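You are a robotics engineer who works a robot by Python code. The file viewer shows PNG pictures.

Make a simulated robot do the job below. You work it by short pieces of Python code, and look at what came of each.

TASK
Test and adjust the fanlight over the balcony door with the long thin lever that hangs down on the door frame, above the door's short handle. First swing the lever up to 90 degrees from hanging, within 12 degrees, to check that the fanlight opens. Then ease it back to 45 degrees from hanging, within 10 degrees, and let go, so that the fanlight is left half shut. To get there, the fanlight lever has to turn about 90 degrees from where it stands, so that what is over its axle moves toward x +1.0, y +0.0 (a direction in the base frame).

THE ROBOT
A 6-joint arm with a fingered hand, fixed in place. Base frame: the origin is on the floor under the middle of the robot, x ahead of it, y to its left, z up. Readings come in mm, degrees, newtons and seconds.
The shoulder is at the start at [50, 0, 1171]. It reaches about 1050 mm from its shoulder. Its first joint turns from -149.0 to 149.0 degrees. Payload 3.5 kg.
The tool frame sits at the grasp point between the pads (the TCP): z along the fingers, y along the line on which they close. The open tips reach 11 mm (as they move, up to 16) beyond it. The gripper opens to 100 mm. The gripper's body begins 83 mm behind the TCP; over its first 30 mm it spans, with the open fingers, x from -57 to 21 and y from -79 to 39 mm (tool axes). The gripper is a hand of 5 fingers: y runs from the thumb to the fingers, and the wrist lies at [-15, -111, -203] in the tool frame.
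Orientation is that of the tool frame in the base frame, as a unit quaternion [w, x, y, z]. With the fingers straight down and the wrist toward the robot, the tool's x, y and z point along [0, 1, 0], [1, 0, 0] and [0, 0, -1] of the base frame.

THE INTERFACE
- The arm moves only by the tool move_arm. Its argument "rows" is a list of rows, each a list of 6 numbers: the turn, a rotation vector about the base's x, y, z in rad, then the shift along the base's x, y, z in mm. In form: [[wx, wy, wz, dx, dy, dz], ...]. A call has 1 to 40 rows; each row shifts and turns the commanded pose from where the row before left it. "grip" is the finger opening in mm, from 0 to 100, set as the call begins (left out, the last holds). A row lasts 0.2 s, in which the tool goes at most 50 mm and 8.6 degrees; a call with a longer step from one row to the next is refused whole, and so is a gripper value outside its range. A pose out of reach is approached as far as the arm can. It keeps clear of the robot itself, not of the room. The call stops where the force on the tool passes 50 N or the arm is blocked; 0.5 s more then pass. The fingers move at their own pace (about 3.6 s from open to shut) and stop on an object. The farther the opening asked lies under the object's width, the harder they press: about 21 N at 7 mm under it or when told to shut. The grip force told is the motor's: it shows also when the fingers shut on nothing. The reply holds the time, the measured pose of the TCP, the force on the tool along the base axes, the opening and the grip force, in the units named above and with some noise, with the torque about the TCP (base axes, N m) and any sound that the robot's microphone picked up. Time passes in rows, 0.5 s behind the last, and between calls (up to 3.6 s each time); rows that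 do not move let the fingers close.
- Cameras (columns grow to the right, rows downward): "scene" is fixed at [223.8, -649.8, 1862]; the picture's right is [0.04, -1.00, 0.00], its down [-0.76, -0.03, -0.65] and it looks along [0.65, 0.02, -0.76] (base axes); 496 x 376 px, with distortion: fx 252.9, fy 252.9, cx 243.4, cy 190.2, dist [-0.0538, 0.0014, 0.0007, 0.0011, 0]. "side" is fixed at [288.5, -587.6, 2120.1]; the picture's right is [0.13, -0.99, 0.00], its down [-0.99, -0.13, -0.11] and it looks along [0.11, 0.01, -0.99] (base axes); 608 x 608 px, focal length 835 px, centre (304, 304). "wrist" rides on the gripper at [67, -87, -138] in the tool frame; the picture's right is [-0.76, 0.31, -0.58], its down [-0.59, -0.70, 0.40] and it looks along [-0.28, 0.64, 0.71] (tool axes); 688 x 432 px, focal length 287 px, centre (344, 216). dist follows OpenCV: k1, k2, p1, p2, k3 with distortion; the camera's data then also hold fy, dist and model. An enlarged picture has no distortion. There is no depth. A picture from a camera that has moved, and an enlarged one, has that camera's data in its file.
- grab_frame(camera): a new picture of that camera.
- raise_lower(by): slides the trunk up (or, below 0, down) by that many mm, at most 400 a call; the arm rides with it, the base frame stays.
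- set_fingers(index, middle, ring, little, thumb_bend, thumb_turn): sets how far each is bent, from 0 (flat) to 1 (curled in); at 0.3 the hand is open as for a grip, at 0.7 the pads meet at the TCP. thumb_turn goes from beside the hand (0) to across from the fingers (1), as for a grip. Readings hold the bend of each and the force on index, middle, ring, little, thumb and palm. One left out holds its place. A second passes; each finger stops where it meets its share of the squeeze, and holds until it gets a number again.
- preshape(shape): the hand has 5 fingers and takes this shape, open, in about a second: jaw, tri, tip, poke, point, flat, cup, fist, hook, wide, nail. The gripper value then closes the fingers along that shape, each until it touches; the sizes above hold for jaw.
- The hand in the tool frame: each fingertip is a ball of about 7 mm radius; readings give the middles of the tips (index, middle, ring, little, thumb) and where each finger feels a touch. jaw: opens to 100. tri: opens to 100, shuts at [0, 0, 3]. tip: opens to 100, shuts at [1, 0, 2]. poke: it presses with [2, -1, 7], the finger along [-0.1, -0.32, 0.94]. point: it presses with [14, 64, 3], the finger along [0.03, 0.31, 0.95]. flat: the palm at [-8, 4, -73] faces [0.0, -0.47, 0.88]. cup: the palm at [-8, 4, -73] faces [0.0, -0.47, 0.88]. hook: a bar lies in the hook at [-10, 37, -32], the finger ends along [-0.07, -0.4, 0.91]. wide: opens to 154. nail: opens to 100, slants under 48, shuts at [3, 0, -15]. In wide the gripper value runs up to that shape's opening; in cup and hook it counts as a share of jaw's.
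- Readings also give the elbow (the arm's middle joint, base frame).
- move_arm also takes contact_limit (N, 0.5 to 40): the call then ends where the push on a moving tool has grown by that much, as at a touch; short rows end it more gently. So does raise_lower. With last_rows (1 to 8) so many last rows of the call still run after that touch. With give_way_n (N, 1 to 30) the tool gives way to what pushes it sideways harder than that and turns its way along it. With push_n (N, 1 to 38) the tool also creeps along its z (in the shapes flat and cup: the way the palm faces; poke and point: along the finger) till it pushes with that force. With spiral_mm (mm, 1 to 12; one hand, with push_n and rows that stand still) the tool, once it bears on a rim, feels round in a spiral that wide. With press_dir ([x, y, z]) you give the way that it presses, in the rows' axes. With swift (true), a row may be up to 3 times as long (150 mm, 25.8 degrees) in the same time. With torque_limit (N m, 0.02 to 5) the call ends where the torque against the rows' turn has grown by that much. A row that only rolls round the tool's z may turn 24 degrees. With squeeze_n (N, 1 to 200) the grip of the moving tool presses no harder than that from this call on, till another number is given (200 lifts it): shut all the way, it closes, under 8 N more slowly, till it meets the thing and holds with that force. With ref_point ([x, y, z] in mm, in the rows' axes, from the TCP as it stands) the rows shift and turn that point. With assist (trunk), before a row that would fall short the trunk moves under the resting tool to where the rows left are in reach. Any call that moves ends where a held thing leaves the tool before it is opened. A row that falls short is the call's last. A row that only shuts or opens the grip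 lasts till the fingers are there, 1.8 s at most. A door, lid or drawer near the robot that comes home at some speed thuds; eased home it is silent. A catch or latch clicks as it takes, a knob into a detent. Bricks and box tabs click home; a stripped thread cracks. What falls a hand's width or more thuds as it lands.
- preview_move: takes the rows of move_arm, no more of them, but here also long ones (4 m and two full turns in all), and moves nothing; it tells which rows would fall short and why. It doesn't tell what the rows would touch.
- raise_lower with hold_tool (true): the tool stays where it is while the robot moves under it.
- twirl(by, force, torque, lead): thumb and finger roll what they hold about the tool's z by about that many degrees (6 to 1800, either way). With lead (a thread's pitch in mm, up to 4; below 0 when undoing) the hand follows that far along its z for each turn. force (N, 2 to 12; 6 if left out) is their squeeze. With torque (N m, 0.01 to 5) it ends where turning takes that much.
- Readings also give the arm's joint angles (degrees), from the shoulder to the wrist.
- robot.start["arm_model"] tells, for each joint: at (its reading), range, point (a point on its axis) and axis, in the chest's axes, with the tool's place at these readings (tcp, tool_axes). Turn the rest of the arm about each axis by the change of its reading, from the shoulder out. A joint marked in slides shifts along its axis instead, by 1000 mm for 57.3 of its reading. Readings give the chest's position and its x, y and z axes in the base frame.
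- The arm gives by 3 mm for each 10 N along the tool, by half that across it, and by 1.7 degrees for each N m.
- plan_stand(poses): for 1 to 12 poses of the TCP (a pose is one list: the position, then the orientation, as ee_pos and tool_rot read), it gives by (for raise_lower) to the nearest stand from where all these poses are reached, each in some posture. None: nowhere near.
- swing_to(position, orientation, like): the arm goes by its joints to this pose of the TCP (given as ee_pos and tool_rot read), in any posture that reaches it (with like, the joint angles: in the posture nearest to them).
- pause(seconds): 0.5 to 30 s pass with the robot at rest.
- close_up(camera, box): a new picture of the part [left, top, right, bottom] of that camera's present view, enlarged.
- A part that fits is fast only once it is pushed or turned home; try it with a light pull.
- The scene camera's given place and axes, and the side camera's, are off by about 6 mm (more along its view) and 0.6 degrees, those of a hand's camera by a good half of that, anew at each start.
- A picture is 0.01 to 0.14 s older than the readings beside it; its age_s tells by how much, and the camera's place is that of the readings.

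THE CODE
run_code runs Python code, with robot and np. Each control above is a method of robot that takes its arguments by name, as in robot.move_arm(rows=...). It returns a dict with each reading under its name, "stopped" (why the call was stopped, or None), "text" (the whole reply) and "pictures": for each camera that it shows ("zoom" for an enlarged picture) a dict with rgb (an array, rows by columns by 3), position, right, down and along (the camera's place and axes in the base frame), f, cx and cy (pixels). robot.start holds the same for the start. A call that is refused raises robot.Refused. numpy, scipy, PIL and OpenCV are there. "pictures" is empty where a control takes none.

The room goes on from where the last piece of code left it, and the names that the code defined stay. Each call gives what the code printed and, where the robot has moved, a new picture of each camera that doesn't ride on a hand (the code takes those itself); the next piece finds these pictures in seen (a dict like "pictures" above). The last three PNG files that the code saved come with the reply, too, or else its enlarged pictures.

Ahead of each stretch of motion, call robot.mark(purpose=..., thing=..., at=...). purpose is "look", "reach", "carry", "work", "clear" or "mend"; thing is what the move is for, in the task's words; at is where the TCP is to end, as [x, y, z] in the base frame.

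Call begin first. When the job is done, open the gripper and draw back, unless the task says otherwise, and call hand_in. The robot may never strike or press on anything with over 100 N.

Request:
begin()

```text
The code runs in /workdir/runs/start0.
time: 0.0
ee_pos: [423.2, -453.2, 1472.6]
tool_rot: [0.0, 0.707, 0.707, 0.001]
force: [0.2, -0.5, 1.1]
moment: [-0.01, -0.02, 0.02]
gripper_width: 100.1
finger_force: 0.0
shape: jaw
bend: [0.3, 0.3, 0.3, 0.3, 0.3, 0.98]
finger forces: [0.0, 0.1, 0.0, 0.0, 0.0, 0.0]
fingertips: [[5.9, 54.5, 0.7], [-11.0, 57.2, 4.3], [-28.4, 56.7, 0.2], [-42.9, 53.1, -21.0], [-0.2, -58.7, 3.3]]
joint angles: [60.8, 133.3, 0.0, 14.6, 33.9, -109.5, -42.4]
elbow: [275.5, -400.4, 1605.8]
trunk travel left (down, up): [-666.0, 44.0]
chest position: [0.2, -1.0, 1171.1]
chest axes: [[1.0, 0.0, -0.0001], [0.0, 1.0, 0.0005], [0.0001, -0.0005, 1.0]]
at 0 s; pictures: scene, side
```

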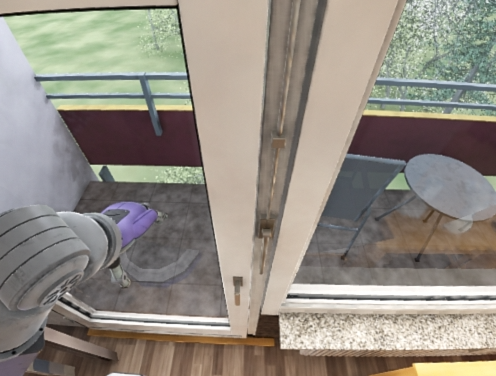

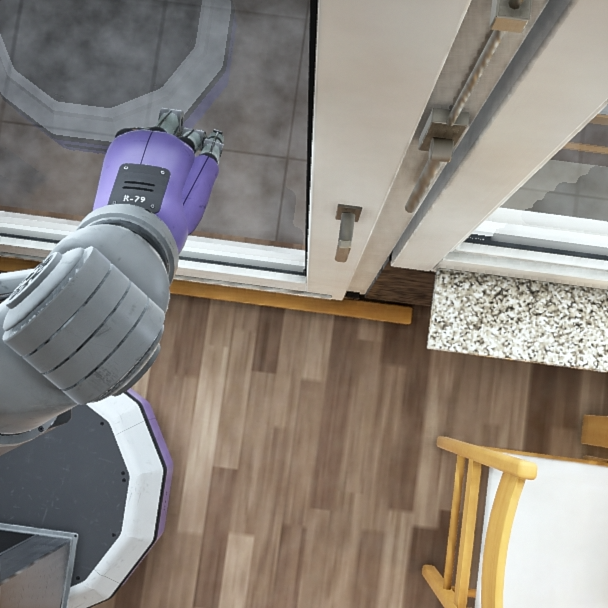

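```python
from PIL import Image
import json
print({k:(v if k not in('pictures',) else list(v.keys())) for k,v in robot.start.items()})
a=robot.close_up(camera="scene",box=[225,200,305,315])
b=robot.close_up(camera="side",box=[380,80,500,230])
for n,r in (("a",a),("b",b)):
    p=r['pictures']['zoom']
    print({k:(v if k!='rgb' else v.shape) for k,v in p.items()})
    Image.fromarray(p['rgb']).save(n+'.png')
w=robot.grab_frame(camera="wrist")
p=w['pictures']['wrist'];print({k:(v if k!='rgb' else v.shape) for k,v in p.items()})
Image.fromarray(p['rgb']).save('w.png')
```

```text
{'stopped': None, 'text': 'time: 0.0\nee_pos: [423.2, -453.2, 1472.6]\ntool_rot: [0.0, 0.707, 0.707, 0.001]\nforce: [0.2, -0.5, 1.1]\nmoment: [-0.01, -0.02, 0.02]\ngripper_width: 100.1\nfinger_force: 0.0\nshape: jaw\nbend: [0.3, 0.3, 0.3, 0.3, 0.3, 0.98]\nfinger forces: [0.0, 0.1, 0.0, 0.0, 0.0, 0.0]\nfingertips: [[5.9, 54.5, 0.7], [-11.0, 57.2, 4.3], [-28.4, 56.7, 0.2], [-42.9, 53.1, -21.0], [-0.2, -58.7, 3.3]]\njoint angles: [60.8, 133.3, 0.0, 14.6, 33.9, -109.5, -42.4]\nelbow: [275.5, -400.4, 1605.8]\ntrunk travel left (down, up): [-666.0, 44.0]\nchest position: [0.2, -1.0, 1171.1]\nchest axes: [[1.0, 0.0, -0.0001], [0.0, 1.0, 0.0005], [0.0001, -0.0005, 1.0]]', 'time': 0.0, 'ee_pos': [423.2, -453.2, 1472.6], 'tool_rot': [0.0, 0.707, 0.707, 0.001], 'force': [0.2, -0.5, 1.1], 'moment': [-0.01, -0.02, 0.02], 'gripper_width': 100.1, 'finger_force': 0.0, 'shape': 'jaw', 'bend': [0.3, 0.3, 0.3, 0.3, 0.3, 0.98], 'finger forces': [0.0, 0.1, 0.0, 0.0, 0.0, 0.0], 'fingertips': [[5.9, 54.5, 0.7], [-11.0, 57.2, 4.3], [-28.4, 56.7, 0.2], [-42.9, 53.1, -21.0], [-0.2, -58.7, 3.3]], 'joint angles': [60.8, 133.3, 0.0, 14.6, 33.9, -109.5, -42.4], 'elbow': [275.5, -400.4, 1605.8], 'trunk travel left (down, up)':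 [-666.0, 44.0], 'chest position': [0.2, -1.0, 1171.1], 'chest axes': [[1.0, 0.0, -0.0001], [0.0, 1.0, 0.0005], [0.0001, -0.0005, 1.0]], 'pictures': ['scene', 'wrist', 'side'], 'arm_model': {'at': [60.79, 133.27, 0.0, 14.63, 33.86, -109.48, -42.39], 'range': [[-147.0, 147.0], [38.0, 138.0], [0.0, 0.0], [0.0, 19.0], [-164.0, 164.0], [-115.0, 115.0], [-172.0, 172.0]], 'point': [[49.9, 0.5, -129.7], [49.9, 0.5, 0.3], [177.8, -228.2, 247.2], [275.6, -403.1, 436.0], [275.6, -403.1, 436.0], [311.1, -466.6, 504.6], [350.2, -466.6, 452.7]], 'axis': [[0.0001, -0.0005, -1.0], [-0.8729, -0.488, 0.0001], [0.0, 0.0, 0.0], [0.3552, -0.6352, 0.6858], [0.3552, -0.6352, 0.6858], [-0.5385, -0.7387, -0.4054], [0.6019, -0.0005, -0.7986]], 'slides': [False, False, False, True, False, False, False], 'tcp': [422.3, -451.7, 301.7], 'tool_axes': [[0.0, 1.0, -0.0006], [1.0, 0.0, 0.0001], [0.0001, -0.0006, -1.0]]}}
{'position': array([ 223.8, -649.8, 1862. ]), 'right': array([ 0.0358, -0.9994,  0.    ]), 'down': array([-0.7592, -0.0272, -0.6503]), 'along': array([ 0.6499,  0.0233, -0.7596]), 'f': 811.7, 'cx': 177.8, 'cy': -31.5, 'age_s': 0.106, 'rgb': (375, 496, 3)}
{'position': array([ 288.5, -587.6, 2120.1]), 'right': array([ 0.1323, -0.9912,  0.    ]), 'down': array([-0.9855, -0.1316, -0.107 ]), 'along': array([ 0.106 ,  0.0142, -0.9943]), 'f': 3385.5, 'cx': -247.3, 'cy': 907.9, 'age_s': 0.114, 'rgb': (608, 608, 3)}
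{'position': array([ 336.2, -385.5, 1608.4]), 'right': array([ 0.3064, -0.7573,  0.5768]), 'down': array([-0.7028, -0.5887, -0.3995]), 'along': array([ 0.642 , -0.283 , -0.7126]), 'f': 286.7, 'cx': 344.0, 'cy': 216.0, 'age_s': 0.126, 'rgb': (432, 688, 3)}
at 0 s; pictures: a.png, b.png, w.png
```

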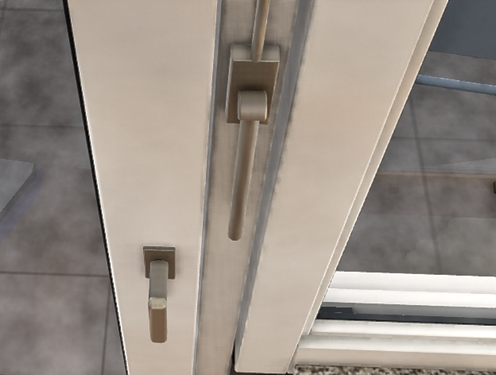

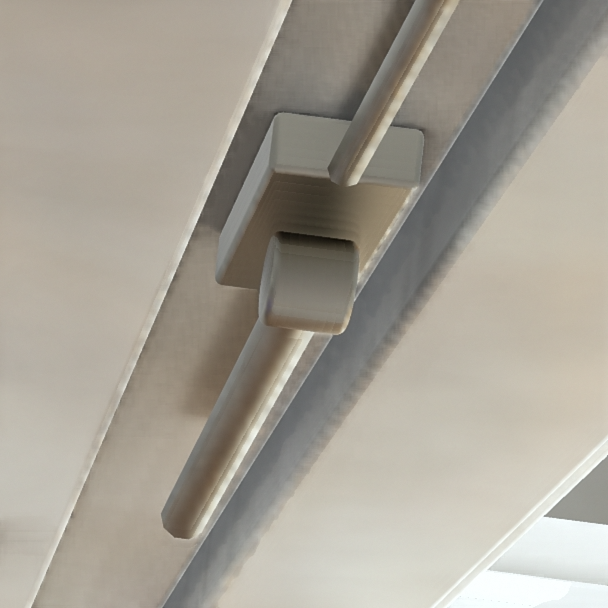

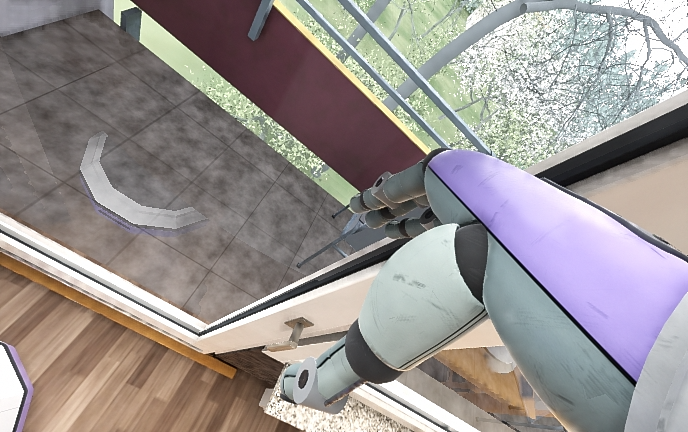

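```python
def ray(p,u,v):
    d=np.array(p['along'])+np.array(p['right'])*(u-p['cx'])/p['f']+np.array(p['down'])*(v-p['cy'])/p['f']
    return np.array(p['position'],float),d/np.linalg.norm(d)
def tri(*rs):
    A=np.zeros((3,3));b=np.zeros(3)
    for o,d in rs:
        M=np.eye(3)-np.outer(d,d);A+=M;b+=M@o
    x=np.linalg.solve(A,b)
    return x,[round(float(np.linalg.norm(np.cross(x-o,d))),1) for o,d in rs]
def proj(p,X):
    d=np.array(X,float)-p['position']
    z=d@p['along']
    return np.array([p['cx']+p['f']*(d@p['right'])/z,p['cy']+p['f']*(d@p['down'])/z])
pa=a['pictures']['zoom'];pb=b['pictures']['zoom']
for n,ua,ub in [('tip',(234.5,236),(181,524)),('hub',(252.5,105),(308,283)),('blk top L front',(232,60),(274,172)),('blk top R front',(279,62),(420,186)),('blk bot L',(226,121),(216,282))]:
    print(n,tri(ray(pa,*ua),ray(pb,*ub)))
a2=robot.close_up(camera="scene",box=[240,215,295,280])['pictures']['zoom']
Image.fromarray(a2['rgb']).resize((992,750),Image.LANCZOS).save('a.png')
a3=robot.close_up(camera="scene",box=[220,0,340,200])['pictures']['zoom']
Image.fromarray(a3['rgb']).resize((992,750),Image.LANCZOS).save('a3.png')
b3=robot.close_up(camera="side",box=[300,0,608,308])['pictures']['zoom']
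Image.fromarray(b3['rgb']).resize((1216,1216),Image.LANCZOS).save('b3.png')
for p in (a2,a3,b3): print({k:(v if k!='rgb' else v.shape) for k,v in p.items()})
```

```text
tip (array([ 526.70402853, -688.38326214, 1126.14071891]), [3.4, 3.4])
hub (array([ 535.32815757, -689.80617789, 1345.41036518]), [3.6, 3.6])
blk top L front (array([ 546.45240738, -673.46483956, 1386.5659801 ]), [2.9, 2.9])
blk top R front (array([ 548.75086164, -706.81140618, 1382.68030208]), [3.0, 3.0])
blk bot L (array([ 546.68168149, -672.59296402, 1301.36540146]), [3.5, 3.5])
{'position': array([ 223.8, -649.8, 1862. ]), 'right': array([ 0.0358, -0.9994,  0.    ]), 'down': array([-0.7592, -0.0272, -0.6503]), 'along': array([ 0.6499,  0.0233, -0.7596]), 'f': 1444.9, 'cx': 109.5, 'cy': -142.1, 'age_s': 0.106, 'rgb': (375, 496, 3)}
{'position': array([ 223.8, -649.8, 1862. ]), 'right': array([ 0.0358, -0.9994,  0.    ]), 'down': array([-0.7592, -0.0272, -0.6503]), 'along': array([ 0.6499,  0.0233, -0.7596]), 'f': 455.5, 'cx': 179.4, 'cy': 357.3, 'age_s': 0.106, 'rgb': (375, 496, 3)}
{'position': array([ 288.5, -587.6, 2120.1]), 'right': array([ 0.1323, -0.9912,  0.    ]), 'down': array([-0.9855, -0.1316, -0.107 ]), 'along': array([ 0.106 ,  0.0142, -0.9943]), 'f': 1648.8, 'cx': 7.9, 'cy': 600.1, 'age_s': 0.114, 'rgb': (608, 608, 3)}
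at 0 s; pictures: a.png, a3.png, b3.png
```

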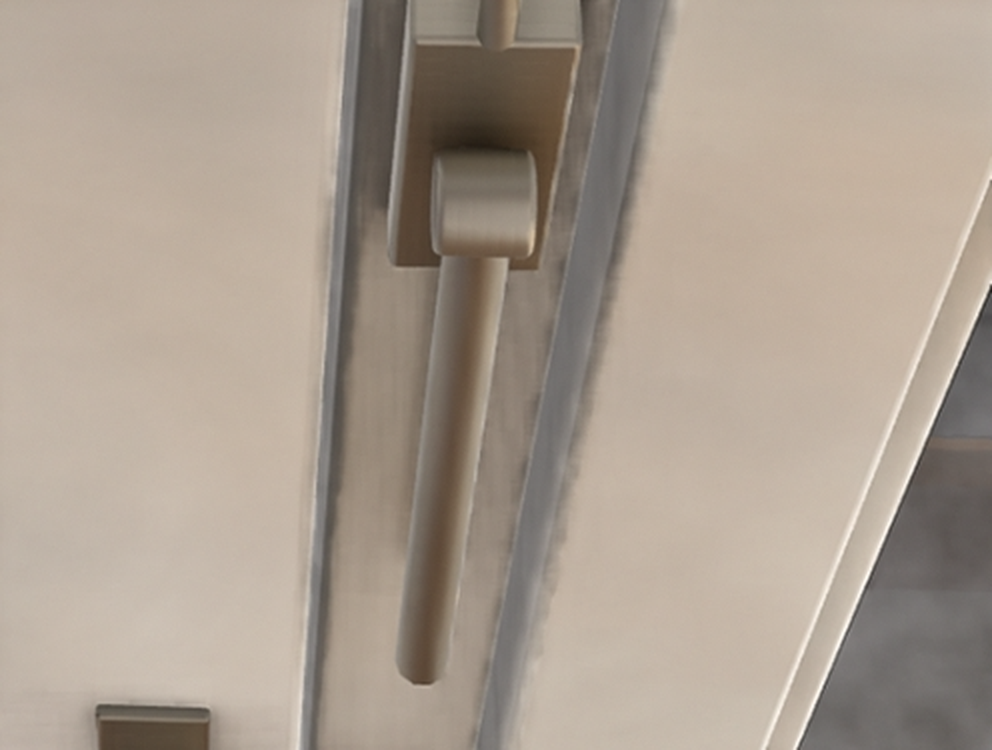

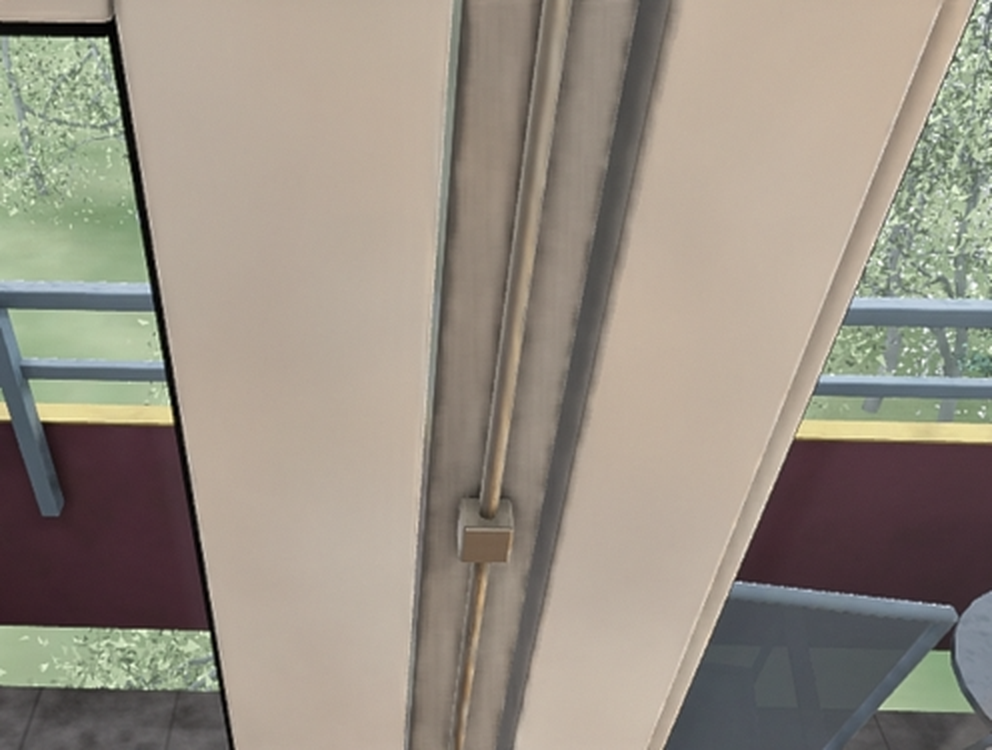

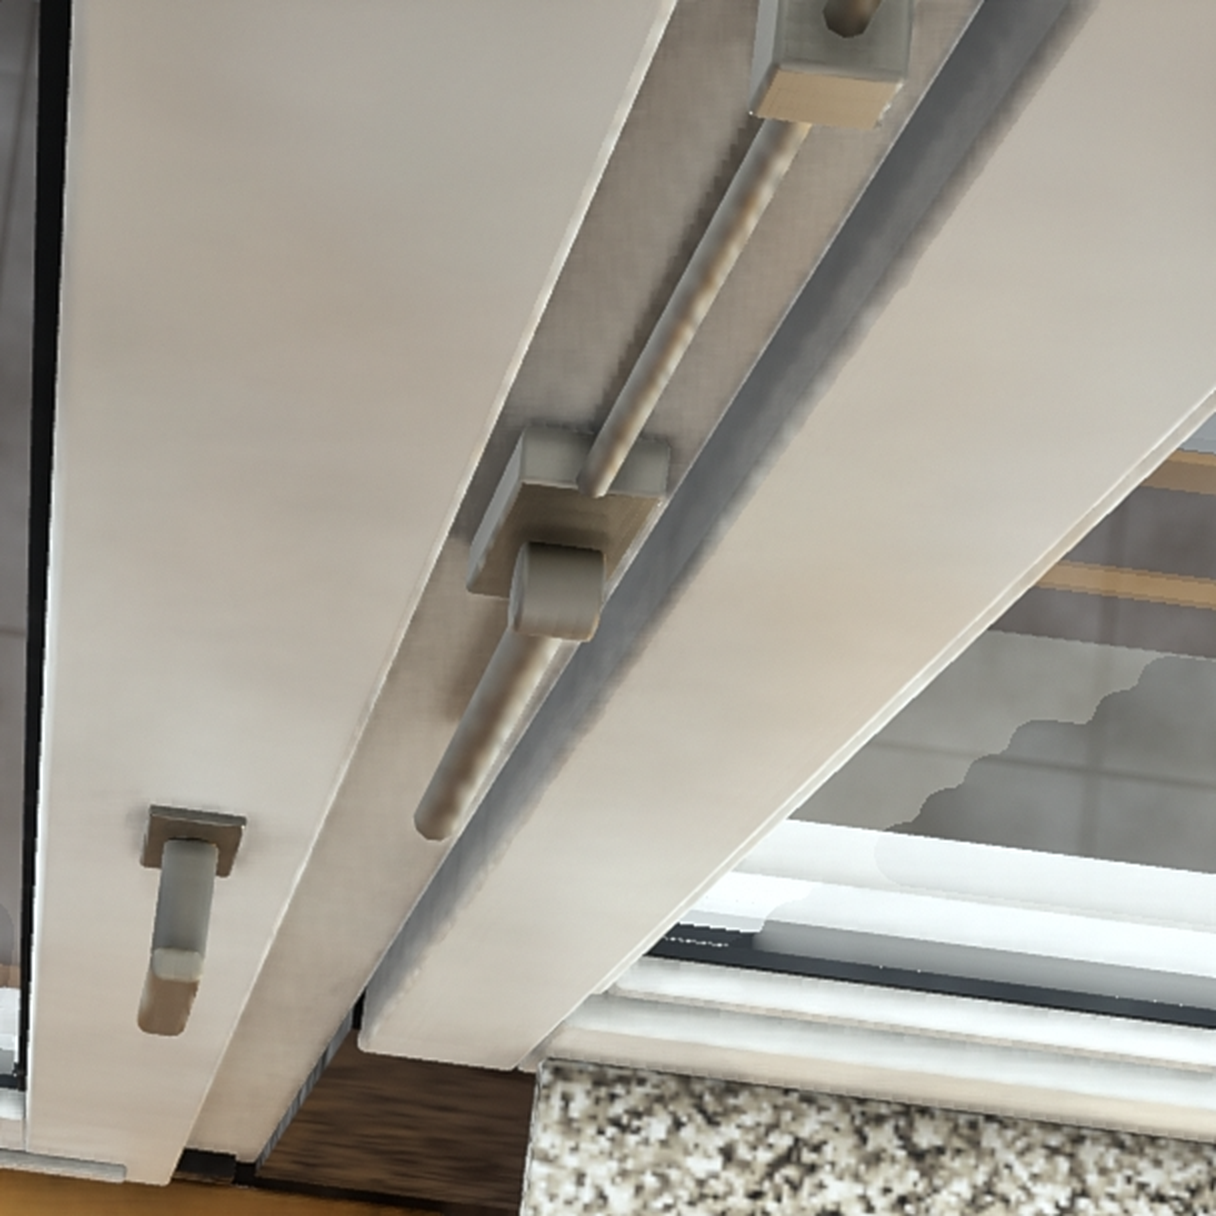

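```python
w0=robot.close_up(camera="wrist",box=[180,290,360,420])['pictures']['zoom']
Image.fromarray(w0['rgb']).resize((w0['rgb'].shape[1]*2,w0['rgb'].shape[0]*2),Image.LANCZOS).save('w0.png')
a4=robot.close_up(camera="scene",box=[200,265,330,363])['pictures']['zoom']
Image.fromarray(a4['rgb']).resize((992,750),Image.LANCZOS).save('a4.png')
b4=robot.close_up(camera="side",box=[290,190,460,360])['pictures']['zoom']
Image.fromarray(b4['rgb']).resize((1216,1216),Image.LANCZOS).save('b4.png')
for p in (w0,a4,b4): print({k:(v if k!='rgb' else v.shape) for k,v in p.items()})
```

```text
{'position': array([ 336.2, -385.5, 1608.4]), 'right': array([ 0.3064, -0.7573,  0.5768]), 'down': array([-0.7028, -0.5887, -0.3995]), 'along': array([ 0.642 , -0.283 , -0.7126]), 'f': 952.6, 'cx': 589.9, 'cy': -245.9, 'age_s': 0.126, 'rgb': (432, 688, 3)}
{'position': array([ 223.8, -649.8, 1862. ]), 'right': array([ 0.0358, -0.9994,  0.    ]), 'down': array([-0.7592, -0.0272, -0.6503]), 'along': array([ 0.6499,  0.0233, -0.7596]), 'f': 919.7, 'cx': 167.1, 'cy': -273.1, 'age_s': 0.106, 'rgb': (375, 496, 3)}
{'position': array([ 288.5, -587.6, 2120.1]), 'right': array([ 0.1323, -0.9912,  0.    ]), 'down': array([-0.9855, -0.1316, -0.107 ]), 'along': array([ 0.106 ,  0.0142, -0.9943]), 'f': 2987.2, 'cx': 50.1, 'cy': 407.7, 'age_s': 0.114, 'rgb': (608, 608, 3)}
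at 0 s; pictures: w0.png, a4.png, b4.png
```

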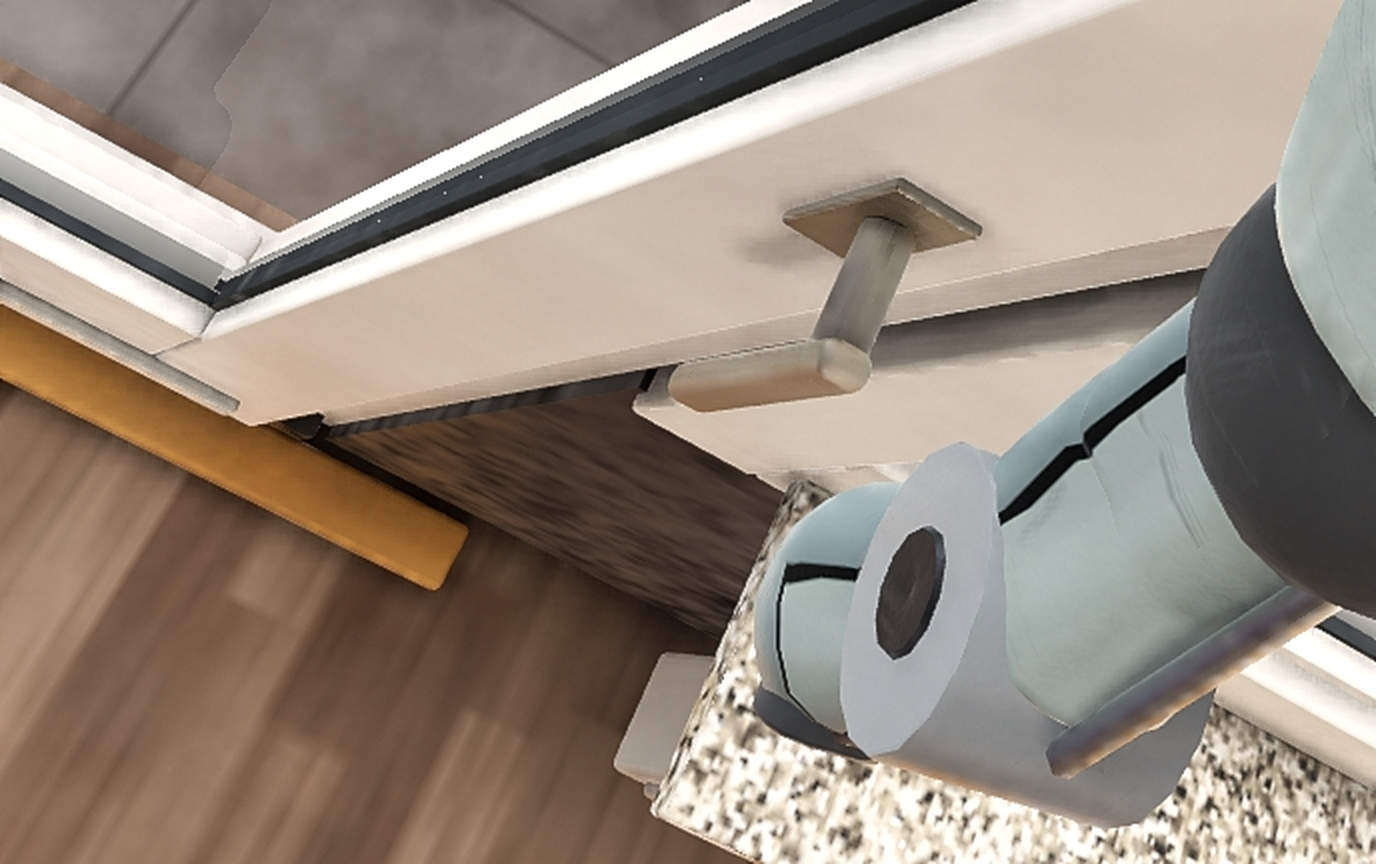

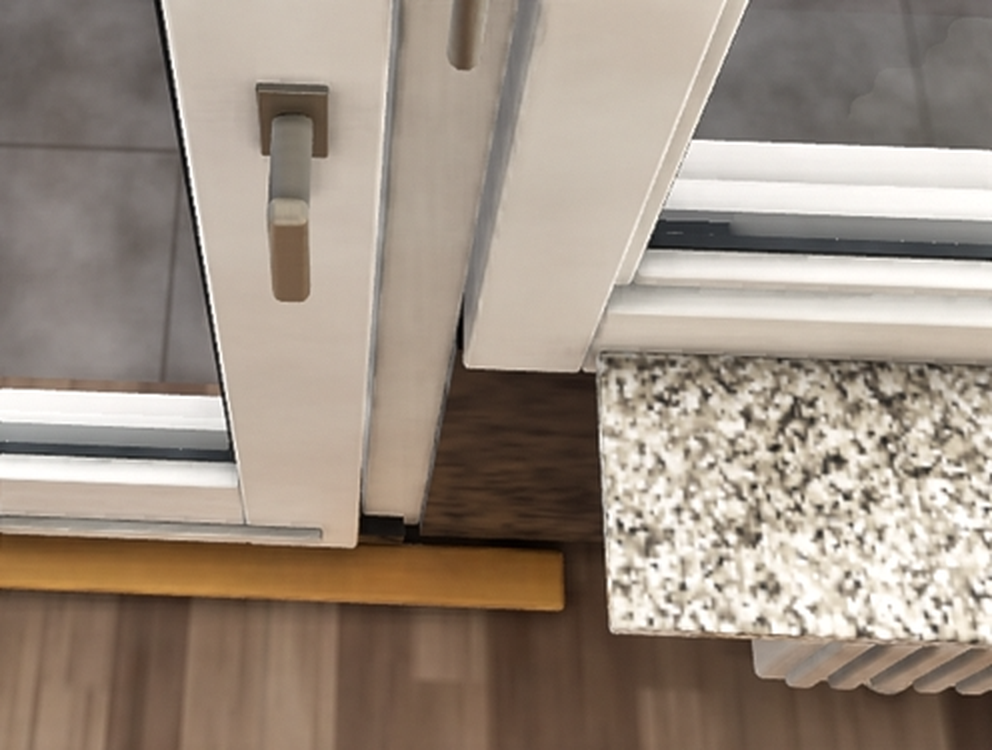

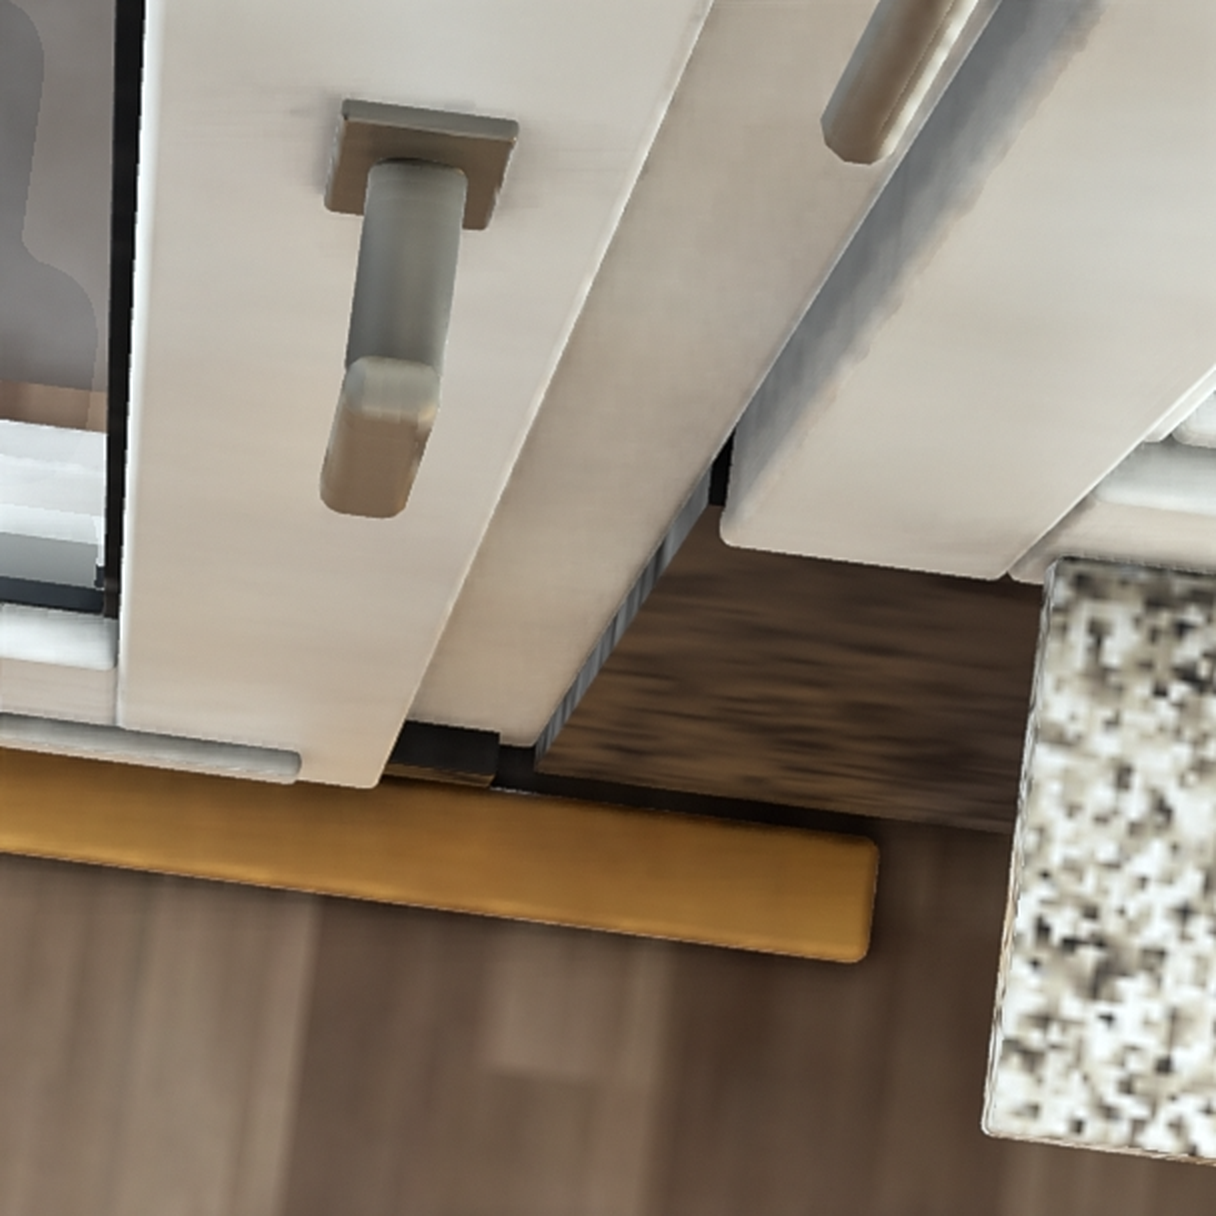

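```python
from scipy.optimize import least_squares
from scipy.spatial.transform import Rotation as Rot
def O(cam,p,u,v,s=2): return (cam,p,u/s,v/s)
obs={
 'plateTL':[O('w',w0,897,191),O('sc',a4,257,92),O('sd',b4,343,119)],
 'plateTR':[O('w',w0,978,236),O('sc',a4,329,94),O('sd',b4,517,140)],
 'plateBL':[O('w',w0,783,221),O('sc',a4,263,155),O('sd',b4,325,209)],
 'doorBR':[O('w',w0,250,426),O('sc',a4,357,548),O('sd',b4,377,789)],
 'thrF':[O('w',w0,436,592),O('sc',a4,565,612),O('sd',b4,866,964)],
 'thrB':[O('w',w0,470,528),O('sc',a4,564,551),O('sd',b4,880,840)],
 'sillF':[O('w',w0,652,812),O('sc',a4,610,632),O('sd',b4,984,1133)],
 'winBL':[O('w',w0,633,408),O('sc',a4,464,366),O('sd',b4,722,544)],
 'tip':[O('sc',a2,421,668),O('sd',pb,181,521,1)],
 'hub':[O('sc',a2,485,202),O('sd',pb,308,283,1)],
 'blkTL':[O('sc',a2,415,42),O('sd',pb,274,172,1)],
 'blkTR':[O('sc',a2,581,47),O('sd',pb,420,186,1)],
 'blkBL':[O('sc',a2,392,266),O('sd',pb,217,283,1)],
 'guideTL':[O('sc',a3,463,527),O('sd',b3,777,66)],
 'guideTR':[O('sc',a3,512,529),O('sd',b3,905,80)],
 'guideBL':[O('sc',a3,461,561),O('sd',b3,752,115)],
}
def adj(p,c,name):
    B=np.array([p['right'],p['down'],p['along']]).T
    q=dict(p); B2=B@Rot.from_rotvec(c[3:]).as_matrix()
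    q['position']=np.array(p['position'])+B@c[:3]
    q['right'],q['down'],q['along']=B2.T
    return q
def BA(obs,extra=None):
    names=list(obs); cams=['sc','sd','w']
    x0=np.concatenate([np.zeros(18)]+[tri(*[ray(p,u,v) for c,p,u,v in obs[n]])[0] for n in names])
    def f(x):
        C={c:x[6*i:6*i+6] for i,c in enumerate(cams)}
        P={n:x[18+3*i:21+3*i] for i,n in enumerate(names)}
        r=[]
        for c in cams:
            k=0.55 if c=='w' else 1
            r+=list(C[c][:3]/(np.array([3.5,3.5,6])*k))+list(C[c][3:]/(np.radians(0.4)*k))
        for n in names:
            for c,p,u,v in obs[n]:
                f0={'sc':253,'sd':835,'w':287}[c]
                r+=list((proj(adj(p,C[c],c),P[n])-[u,v])/(p['f']/f0*{'sc':0.3,'sd':0.6,'w':0.5}[c]))
        if extra: r+=extra(P)
        return np.array(r)
    s=least_squares(f,x0,x_scale='jac')
    cov=np.linalg.inv(s.jac.T@s.jac); sd=np.sqrt(np.diag(cov))
    C={c:s.x[6*i:6*i+6] for i,c in enumerate(cams)}
    P={n:s.x[18+3*i:21+3*i] for i,n in enumerate(names)}
    print('cost',s.cost)
    for c in cams: print(c,C[c][:3].round(1),np.degrees(C[c][3:]).round(2))
    for i,n in enumerate(names): print(n,P[n].round(1),sd[18+3*i:21+3*i].round(1))
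    return C,P
def ex(P):
    return list((P['plateTL']-P['plateBL'])[:2]/0.5)+list((P['blkTL']-P['blkBL'])[:2]/0.7)+[(P['tip'][1]-P['hub'][1])/1,((P['guideTL'][1]+P['guideTR'][1])/2-P['hub'][1])/1,(P['thrF'][2]-10)/10]
C,P=BA(obs,ex)
```

```text
cost 5.083431083099847
sc [-3.5 -2.2  1. ] [-0.16 -0.07 -0.13]
sd [2.6 2.2 0.9] [0.18 0.01 0.06]
w [0.1 0.2 0.4] [-0.15  0.11 -0.17]
plateTL [ 529.5 -601.8 1079.8] [3.5 2.9 6. ]
plateTR [ 530.4 -632.8 1078.4] [3.5 3.1 5.9]
plateBL [ 529.6 -601.7 1003. ] [3.6 3.  6.7]
doorBR [ 538.9 -655.3   26. ] [ 6.4  4.8 24. ]
thrF [ 501.6 -835.8    7.9] [5.7 4.9 9.8]
thrB [ 546.7 -836.2    6.9] [ 6.5  5.9 22.6]
sillF [ 400.3 -797.9  627.9] [4.1 4.2 9.9]
winBL [ 546.  -717.9  592.4] [ 4.7  4.1 11.5]
tip [ 528.6 -688.  1124.1] [4.2 3.2 9.5]
hub [ 533.2 -688.5 1351.6] [3.8 3.1 6.6]
blkTL [ 544.9 -672.7 1390.9] [3.8 3.  5.9]
blkTR [ 546.3 -705.5 1389.3] [4.  3.2 6.5]
blkBL [ 545.1 -672.2 1304.1] [3.8 3.  6.8]
guideTL [ 535.1 -678.4 1622.7] [3.8 2.9 4.5]
guideTR [ 536.  -698.9 1621.6] [3.8 3.1 4.6]
guideBL [ 535.7 -678.8 1603.8] [3.8 2.9 4.6]
at 0 s; pictures: none, as the robot has not moved
```

```python
def onz(p,u,v,z):
    o,d=ray(p,u,v); return o+d*(z-o[2])/d[2]
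def onx(p,u,v,x):
    o,d=ray(p,u,v); return o+d*(x-o[0])/d[0]
q=adj(b4,C['sd'],'')
A=onz(q,0/2,855/2,8);B=onz(q,850/2,963/2,8);print(A,B,np.degrees(np.arctan2(B[0]-A[0],A[1]-B[1])))
qs=adj(robot.start['pictures']['side'],C['sd'],'')
A=onz(qs,428,348,628);B=onz(qs,607,372,628);print(A,B,np.degrees(np.arctan2(B[0]-A[0],A[1]-B[1])))
q=adj(a4,C['sc'],'')
A=onz(q,0/2,590/2,8);B=onz(q,560/2,612/2,8);print(A,B,np.degrees(np.arctan2(B[0]-A[0],A[1]-B[1])))
q=adj(pb,C['sd'],'')
print('blk back',onz(q,277,113,1390),onz(q,424,130,1390))
print('hub edges',onz(q,315,234,1351),onz(q,302,331,1351),onz(q,262,276,1351),onz(q,356,290,1351))
print('tip edges',onz(q,162,518,1124),onz(q,200,533,1124))
Rg=np.array([[0,0,1],[0,-1,0],[1,0,0]],float).T
def quat(R):
    q=Rot.from_matrix(R).as_quat(); return [q[3],q[0],q[1],q[2]]
H=np.array([532,-688.3,1351.])
poses=[]
for th in (0,30,60,90):
    Ry=Rot.from_rotvec([0,np.radians(th),0]).as_matrix()
    poses.append(list(H+Ry@[0,0,-175])+quat(Ry@Rg))
poses.append([440,-688,1176]+quat(Rg))
print(robot.plan_stand(poses=[[float(v) for v in p] for p in poses])['text'])
h=robot.close_up(camera="scene",box=[90,190,190,300])['pictures']['zoom']
Image.fromarray(h['rgb']).resize((992,750),Image.LANCZOS).save('h.png')
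```

```text
[ 499.7673346  -526.31971075    8.        ] [ 501.17900814 -830.1729522     8.        ] 0.2661888806980455
[ 401.12856905 -798.64762297  628.        ] [  400.50628105 -1119.42703699   628.        ] -0.11114937400752613
[ 498.54997364 -346.49207863    8.        ] [ 500.86851974 -831.48728705    8.        ] 0.2739035191392505
blk back [ 558.43280974 -672.09547113 1390.        ] [ 558.84471814 -704.93603664 1390.        ]
hub edges [ 545.14965104 -688.59212197 1351.        ] [ 521.68500001 -688.22253857 1351.        ] [ 533.52160959 -677.48798537 1351.        ] [ 533.06792243 -699.57903574 1351.        ]
tip edges [ 528.54517858 -682.07749973 1124.        ] [ 525.49426632 -693.89506838 1124.        ]
by: 0.0
at 0 s; pictures: scene, side, h.png
```

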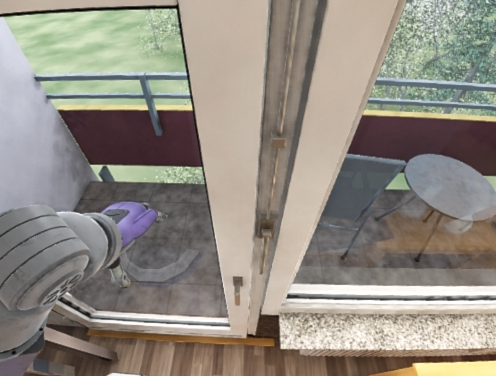

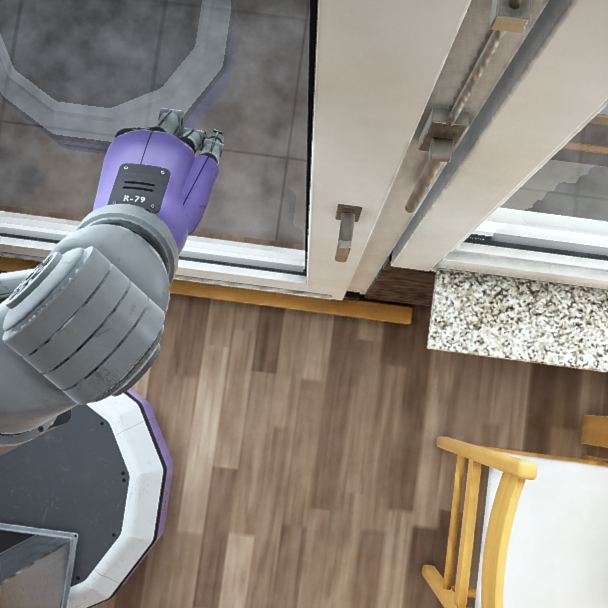

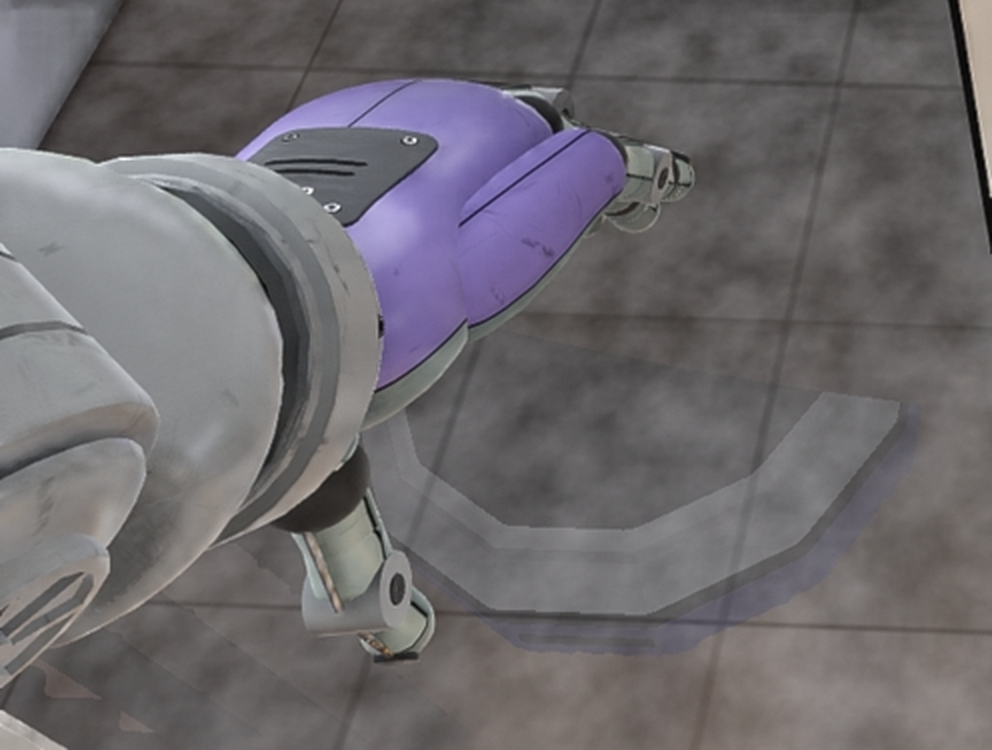

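```python
def Rq(q): return Rot.from_quat([q[1],q[2],q[3],q[0]]).as_matrix()
def ease(n,r=0.25):
    t=(np.arange(n)+0.5)/n; v=np.minimum(1,np.minimum(t,1-t)/r); s=np.concatenate([[0],np.cumsum(v)]); return s/s[-1]
def rows_from(poses):
    out=[]
    for (p0,R0),(p1,R1) in zip(poses[:-1],poses[1:]):
        out.append([float(v) for v in list(Rot.from_matrix(R1@R0.T).as_rotvec())+list(np.array(p1)-np.array(p0))])
    return out
def line(p0,R0,p1,R1,n):
    w=Rot.from_matrix(R1@R0.T).as_rotvec()
    return [(np.array(p0)+s*(np.array(p1)-np.array(p0)),Rot.from_rotvec(w*s).as_matrix()@R0) for s in ease(n)]
p0=np.array(robot.start['ee_pos']);R0=Rq(robot.start['tool_rot'])
pre=np.array([465,-688.,1180])
rows1=rows_from(line(p0,R0,pre,Rg,20))
print(np.degrees(np.linalg.norm(np.array(rows1)[:,:3],axis=1)).max())
def RY(th): return Rot.from_rotvec([0,np.radians(th),0]).as_matrix()
g=np.array([533,-688,1180.])
more=rows_from([(pre,Rg),(g,Rg)]+[(H+RY(t)@(g-H),RY(t)@Rg) for t in range(8,97,8)])
print(robot.preview_move(rows=rows1+more)['text'])
# clearance of hand box along the path
cs=np.array([[x,y,z] for x in(-58,24) for y in(-79,67) for z in(-127,16)]+[[67,-87,-138],[-15,-111,-203]])
for p,R in line(p0,R0,pre,Rg,20)[::2]:
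    X=p+cs@R.T; print(X[:,0].max().round(),X[:,2].min().round(),X[-1].round())
```

```text
7.993762221603769
every row is in reach
fingertips at the last pose, as now bent (base frame): [[367.0, -743.0, 1367.0], [350.0, -745.0, 1364.0], [333.0, -745.0, 1370.0], [321.0, -741.0, 1393.0], [361.0, -630.0, 1364.0]]
490.0 1456.0 [ 312. -468. 1675.]
493.0 1444.0 [ 306. -478. 1663.]
499.0 1408.0 [ 289. -502. 1625.]
505.0 1353.0 [ 264. -535. 1561.]
508.0 1299.0 [ 243. -559. 1489.]
507.0 1251.0 [ 230. -574. 1414.]
503.0 1208.0 [ 225. -582. 1341.]
496.0 1172.0 [ 230. -583. 1272.]
488.0 1143.0 [ 244. -580. 1211.]
483.0 1127.0 [ 257. -578. 1176.]
481.0 1122.0 [ 262. -577. 1165.]
at 0 s; pictures: scene, side
```

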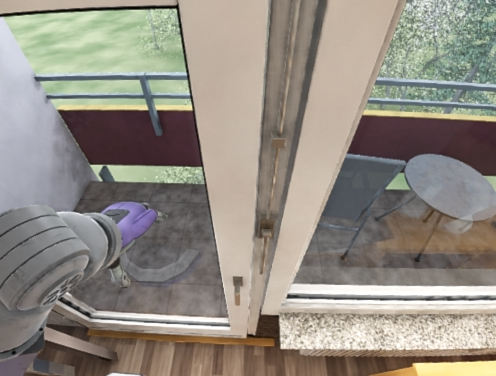

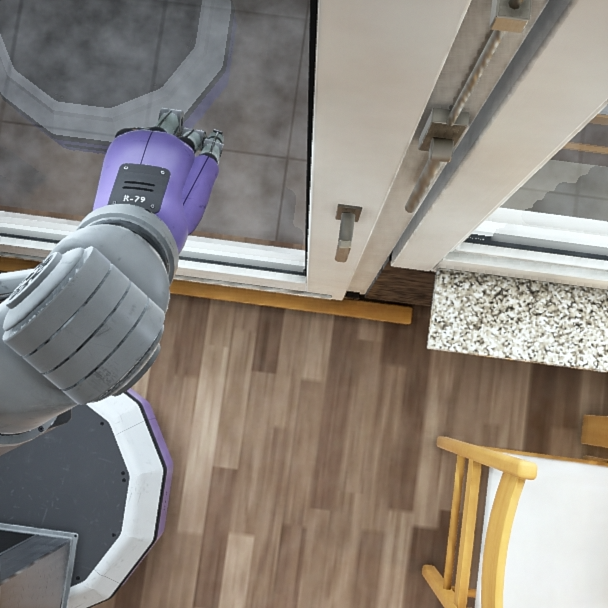

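```python
pre=np.array([462,-688.,1180])
rows1=rows_from(line(p0,R0,pre,Rg,20))
robot.mark(purpose="reach",thing="fanlight lever",at=[533,-688,1180])
r=robot.move_arm(rows=rows1,grip=30)
print(r['text'])
w1=robot.grab_frame(camera="wrist")['pictures']['wrist']
Image.fromarray(w1['rgb']).resize((1376,864),Image.LANCZOS).save('w1.png')
print({k:(v if k!='rgb' else v.shape) for k,v in w1.items()})
for n in P: print(n,(2*proj(w1,P[n])).round())
b5=robot.close_up(camera="side",box=[320,130,500,310])['pictures']['zoom']
Image.fromarray(b5['rgb']).resize((1216,1216),Image.LANCZOS).save('b5.png')
```

```text
time: 5.0
ee_pos: [461.1, -686.7, 1179.4]
tool_rot: [-0.001, 0.708, 0.002, 0.706]
force: [0.0, 0.7, 0.9]
moment: [0.01, 0.0, 0.02]
gripper_width: 30.5
finger_force: 0.2
shape: jaw
bend: [0.58, 0.58, 0.58, 0.58, 0.58, 1.0]
finger forces: [0.0, 0.1, 0.1, 0.0, 0.0, 0.0]
fingertips: [[6.3, 22.3, 4.7], [-11.7, 22.3, 4.0], [-27.2, 21.7, 1.1], [-43.1, 25.0, -11.1], [-0.2, -22.9, 2.9]]
joint angles: [70.1, 89.5, 0.0, 7.6, 90.6, -33.4, -1.0]
elbow: [224.8, -485.5, 1165.2]
joints allow a turn about the tool's z of: [160.0, -140.0]
trunk travel left (down, up): [-666.0, 44.0]
chest position: [0.1, -1.4, 1171.1]
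chest axes: [[1.0, 0.0, 0.0], [0.0, 1.0, 0.0008], [0.0, -0.0008, 1.0]]
{'position': array([ 323.6, -600.4, 1245.8]), 'right': array([-0.5779, -0.3107, -0.7546]), 'down': array([ 0.3935,  0.704 , -0.5912]), 'along': array([ 0.7149, -0.6386, -0.2845]), 'f': 286.7, 'cx': 344.0, 'cy': 216.0, 'age_s': 0.105, 'rgb': (432, 688, 3)}
plateTL [708. 955.]
plateTR [733. 850.]
plateBL [ 858. 1023.]
doorBR [1558. 1253.]
thrF [1511. 1011.]
thrB [1449.  998.]
sillF [1465.  844.]
winBL [1236.  966.]
tip [689. 652.]
hub [122. 295.]
blkTL [-68. 258.]
blkTR [ 56. 212.]
blkBL [231. 438.]
guideTL [-1651.  -758.]
guideTR [-1309.  -673.]
guideBL [-1426.  -620.]
at 5 s; pictures: scene, side, w1.png, b5.png
```

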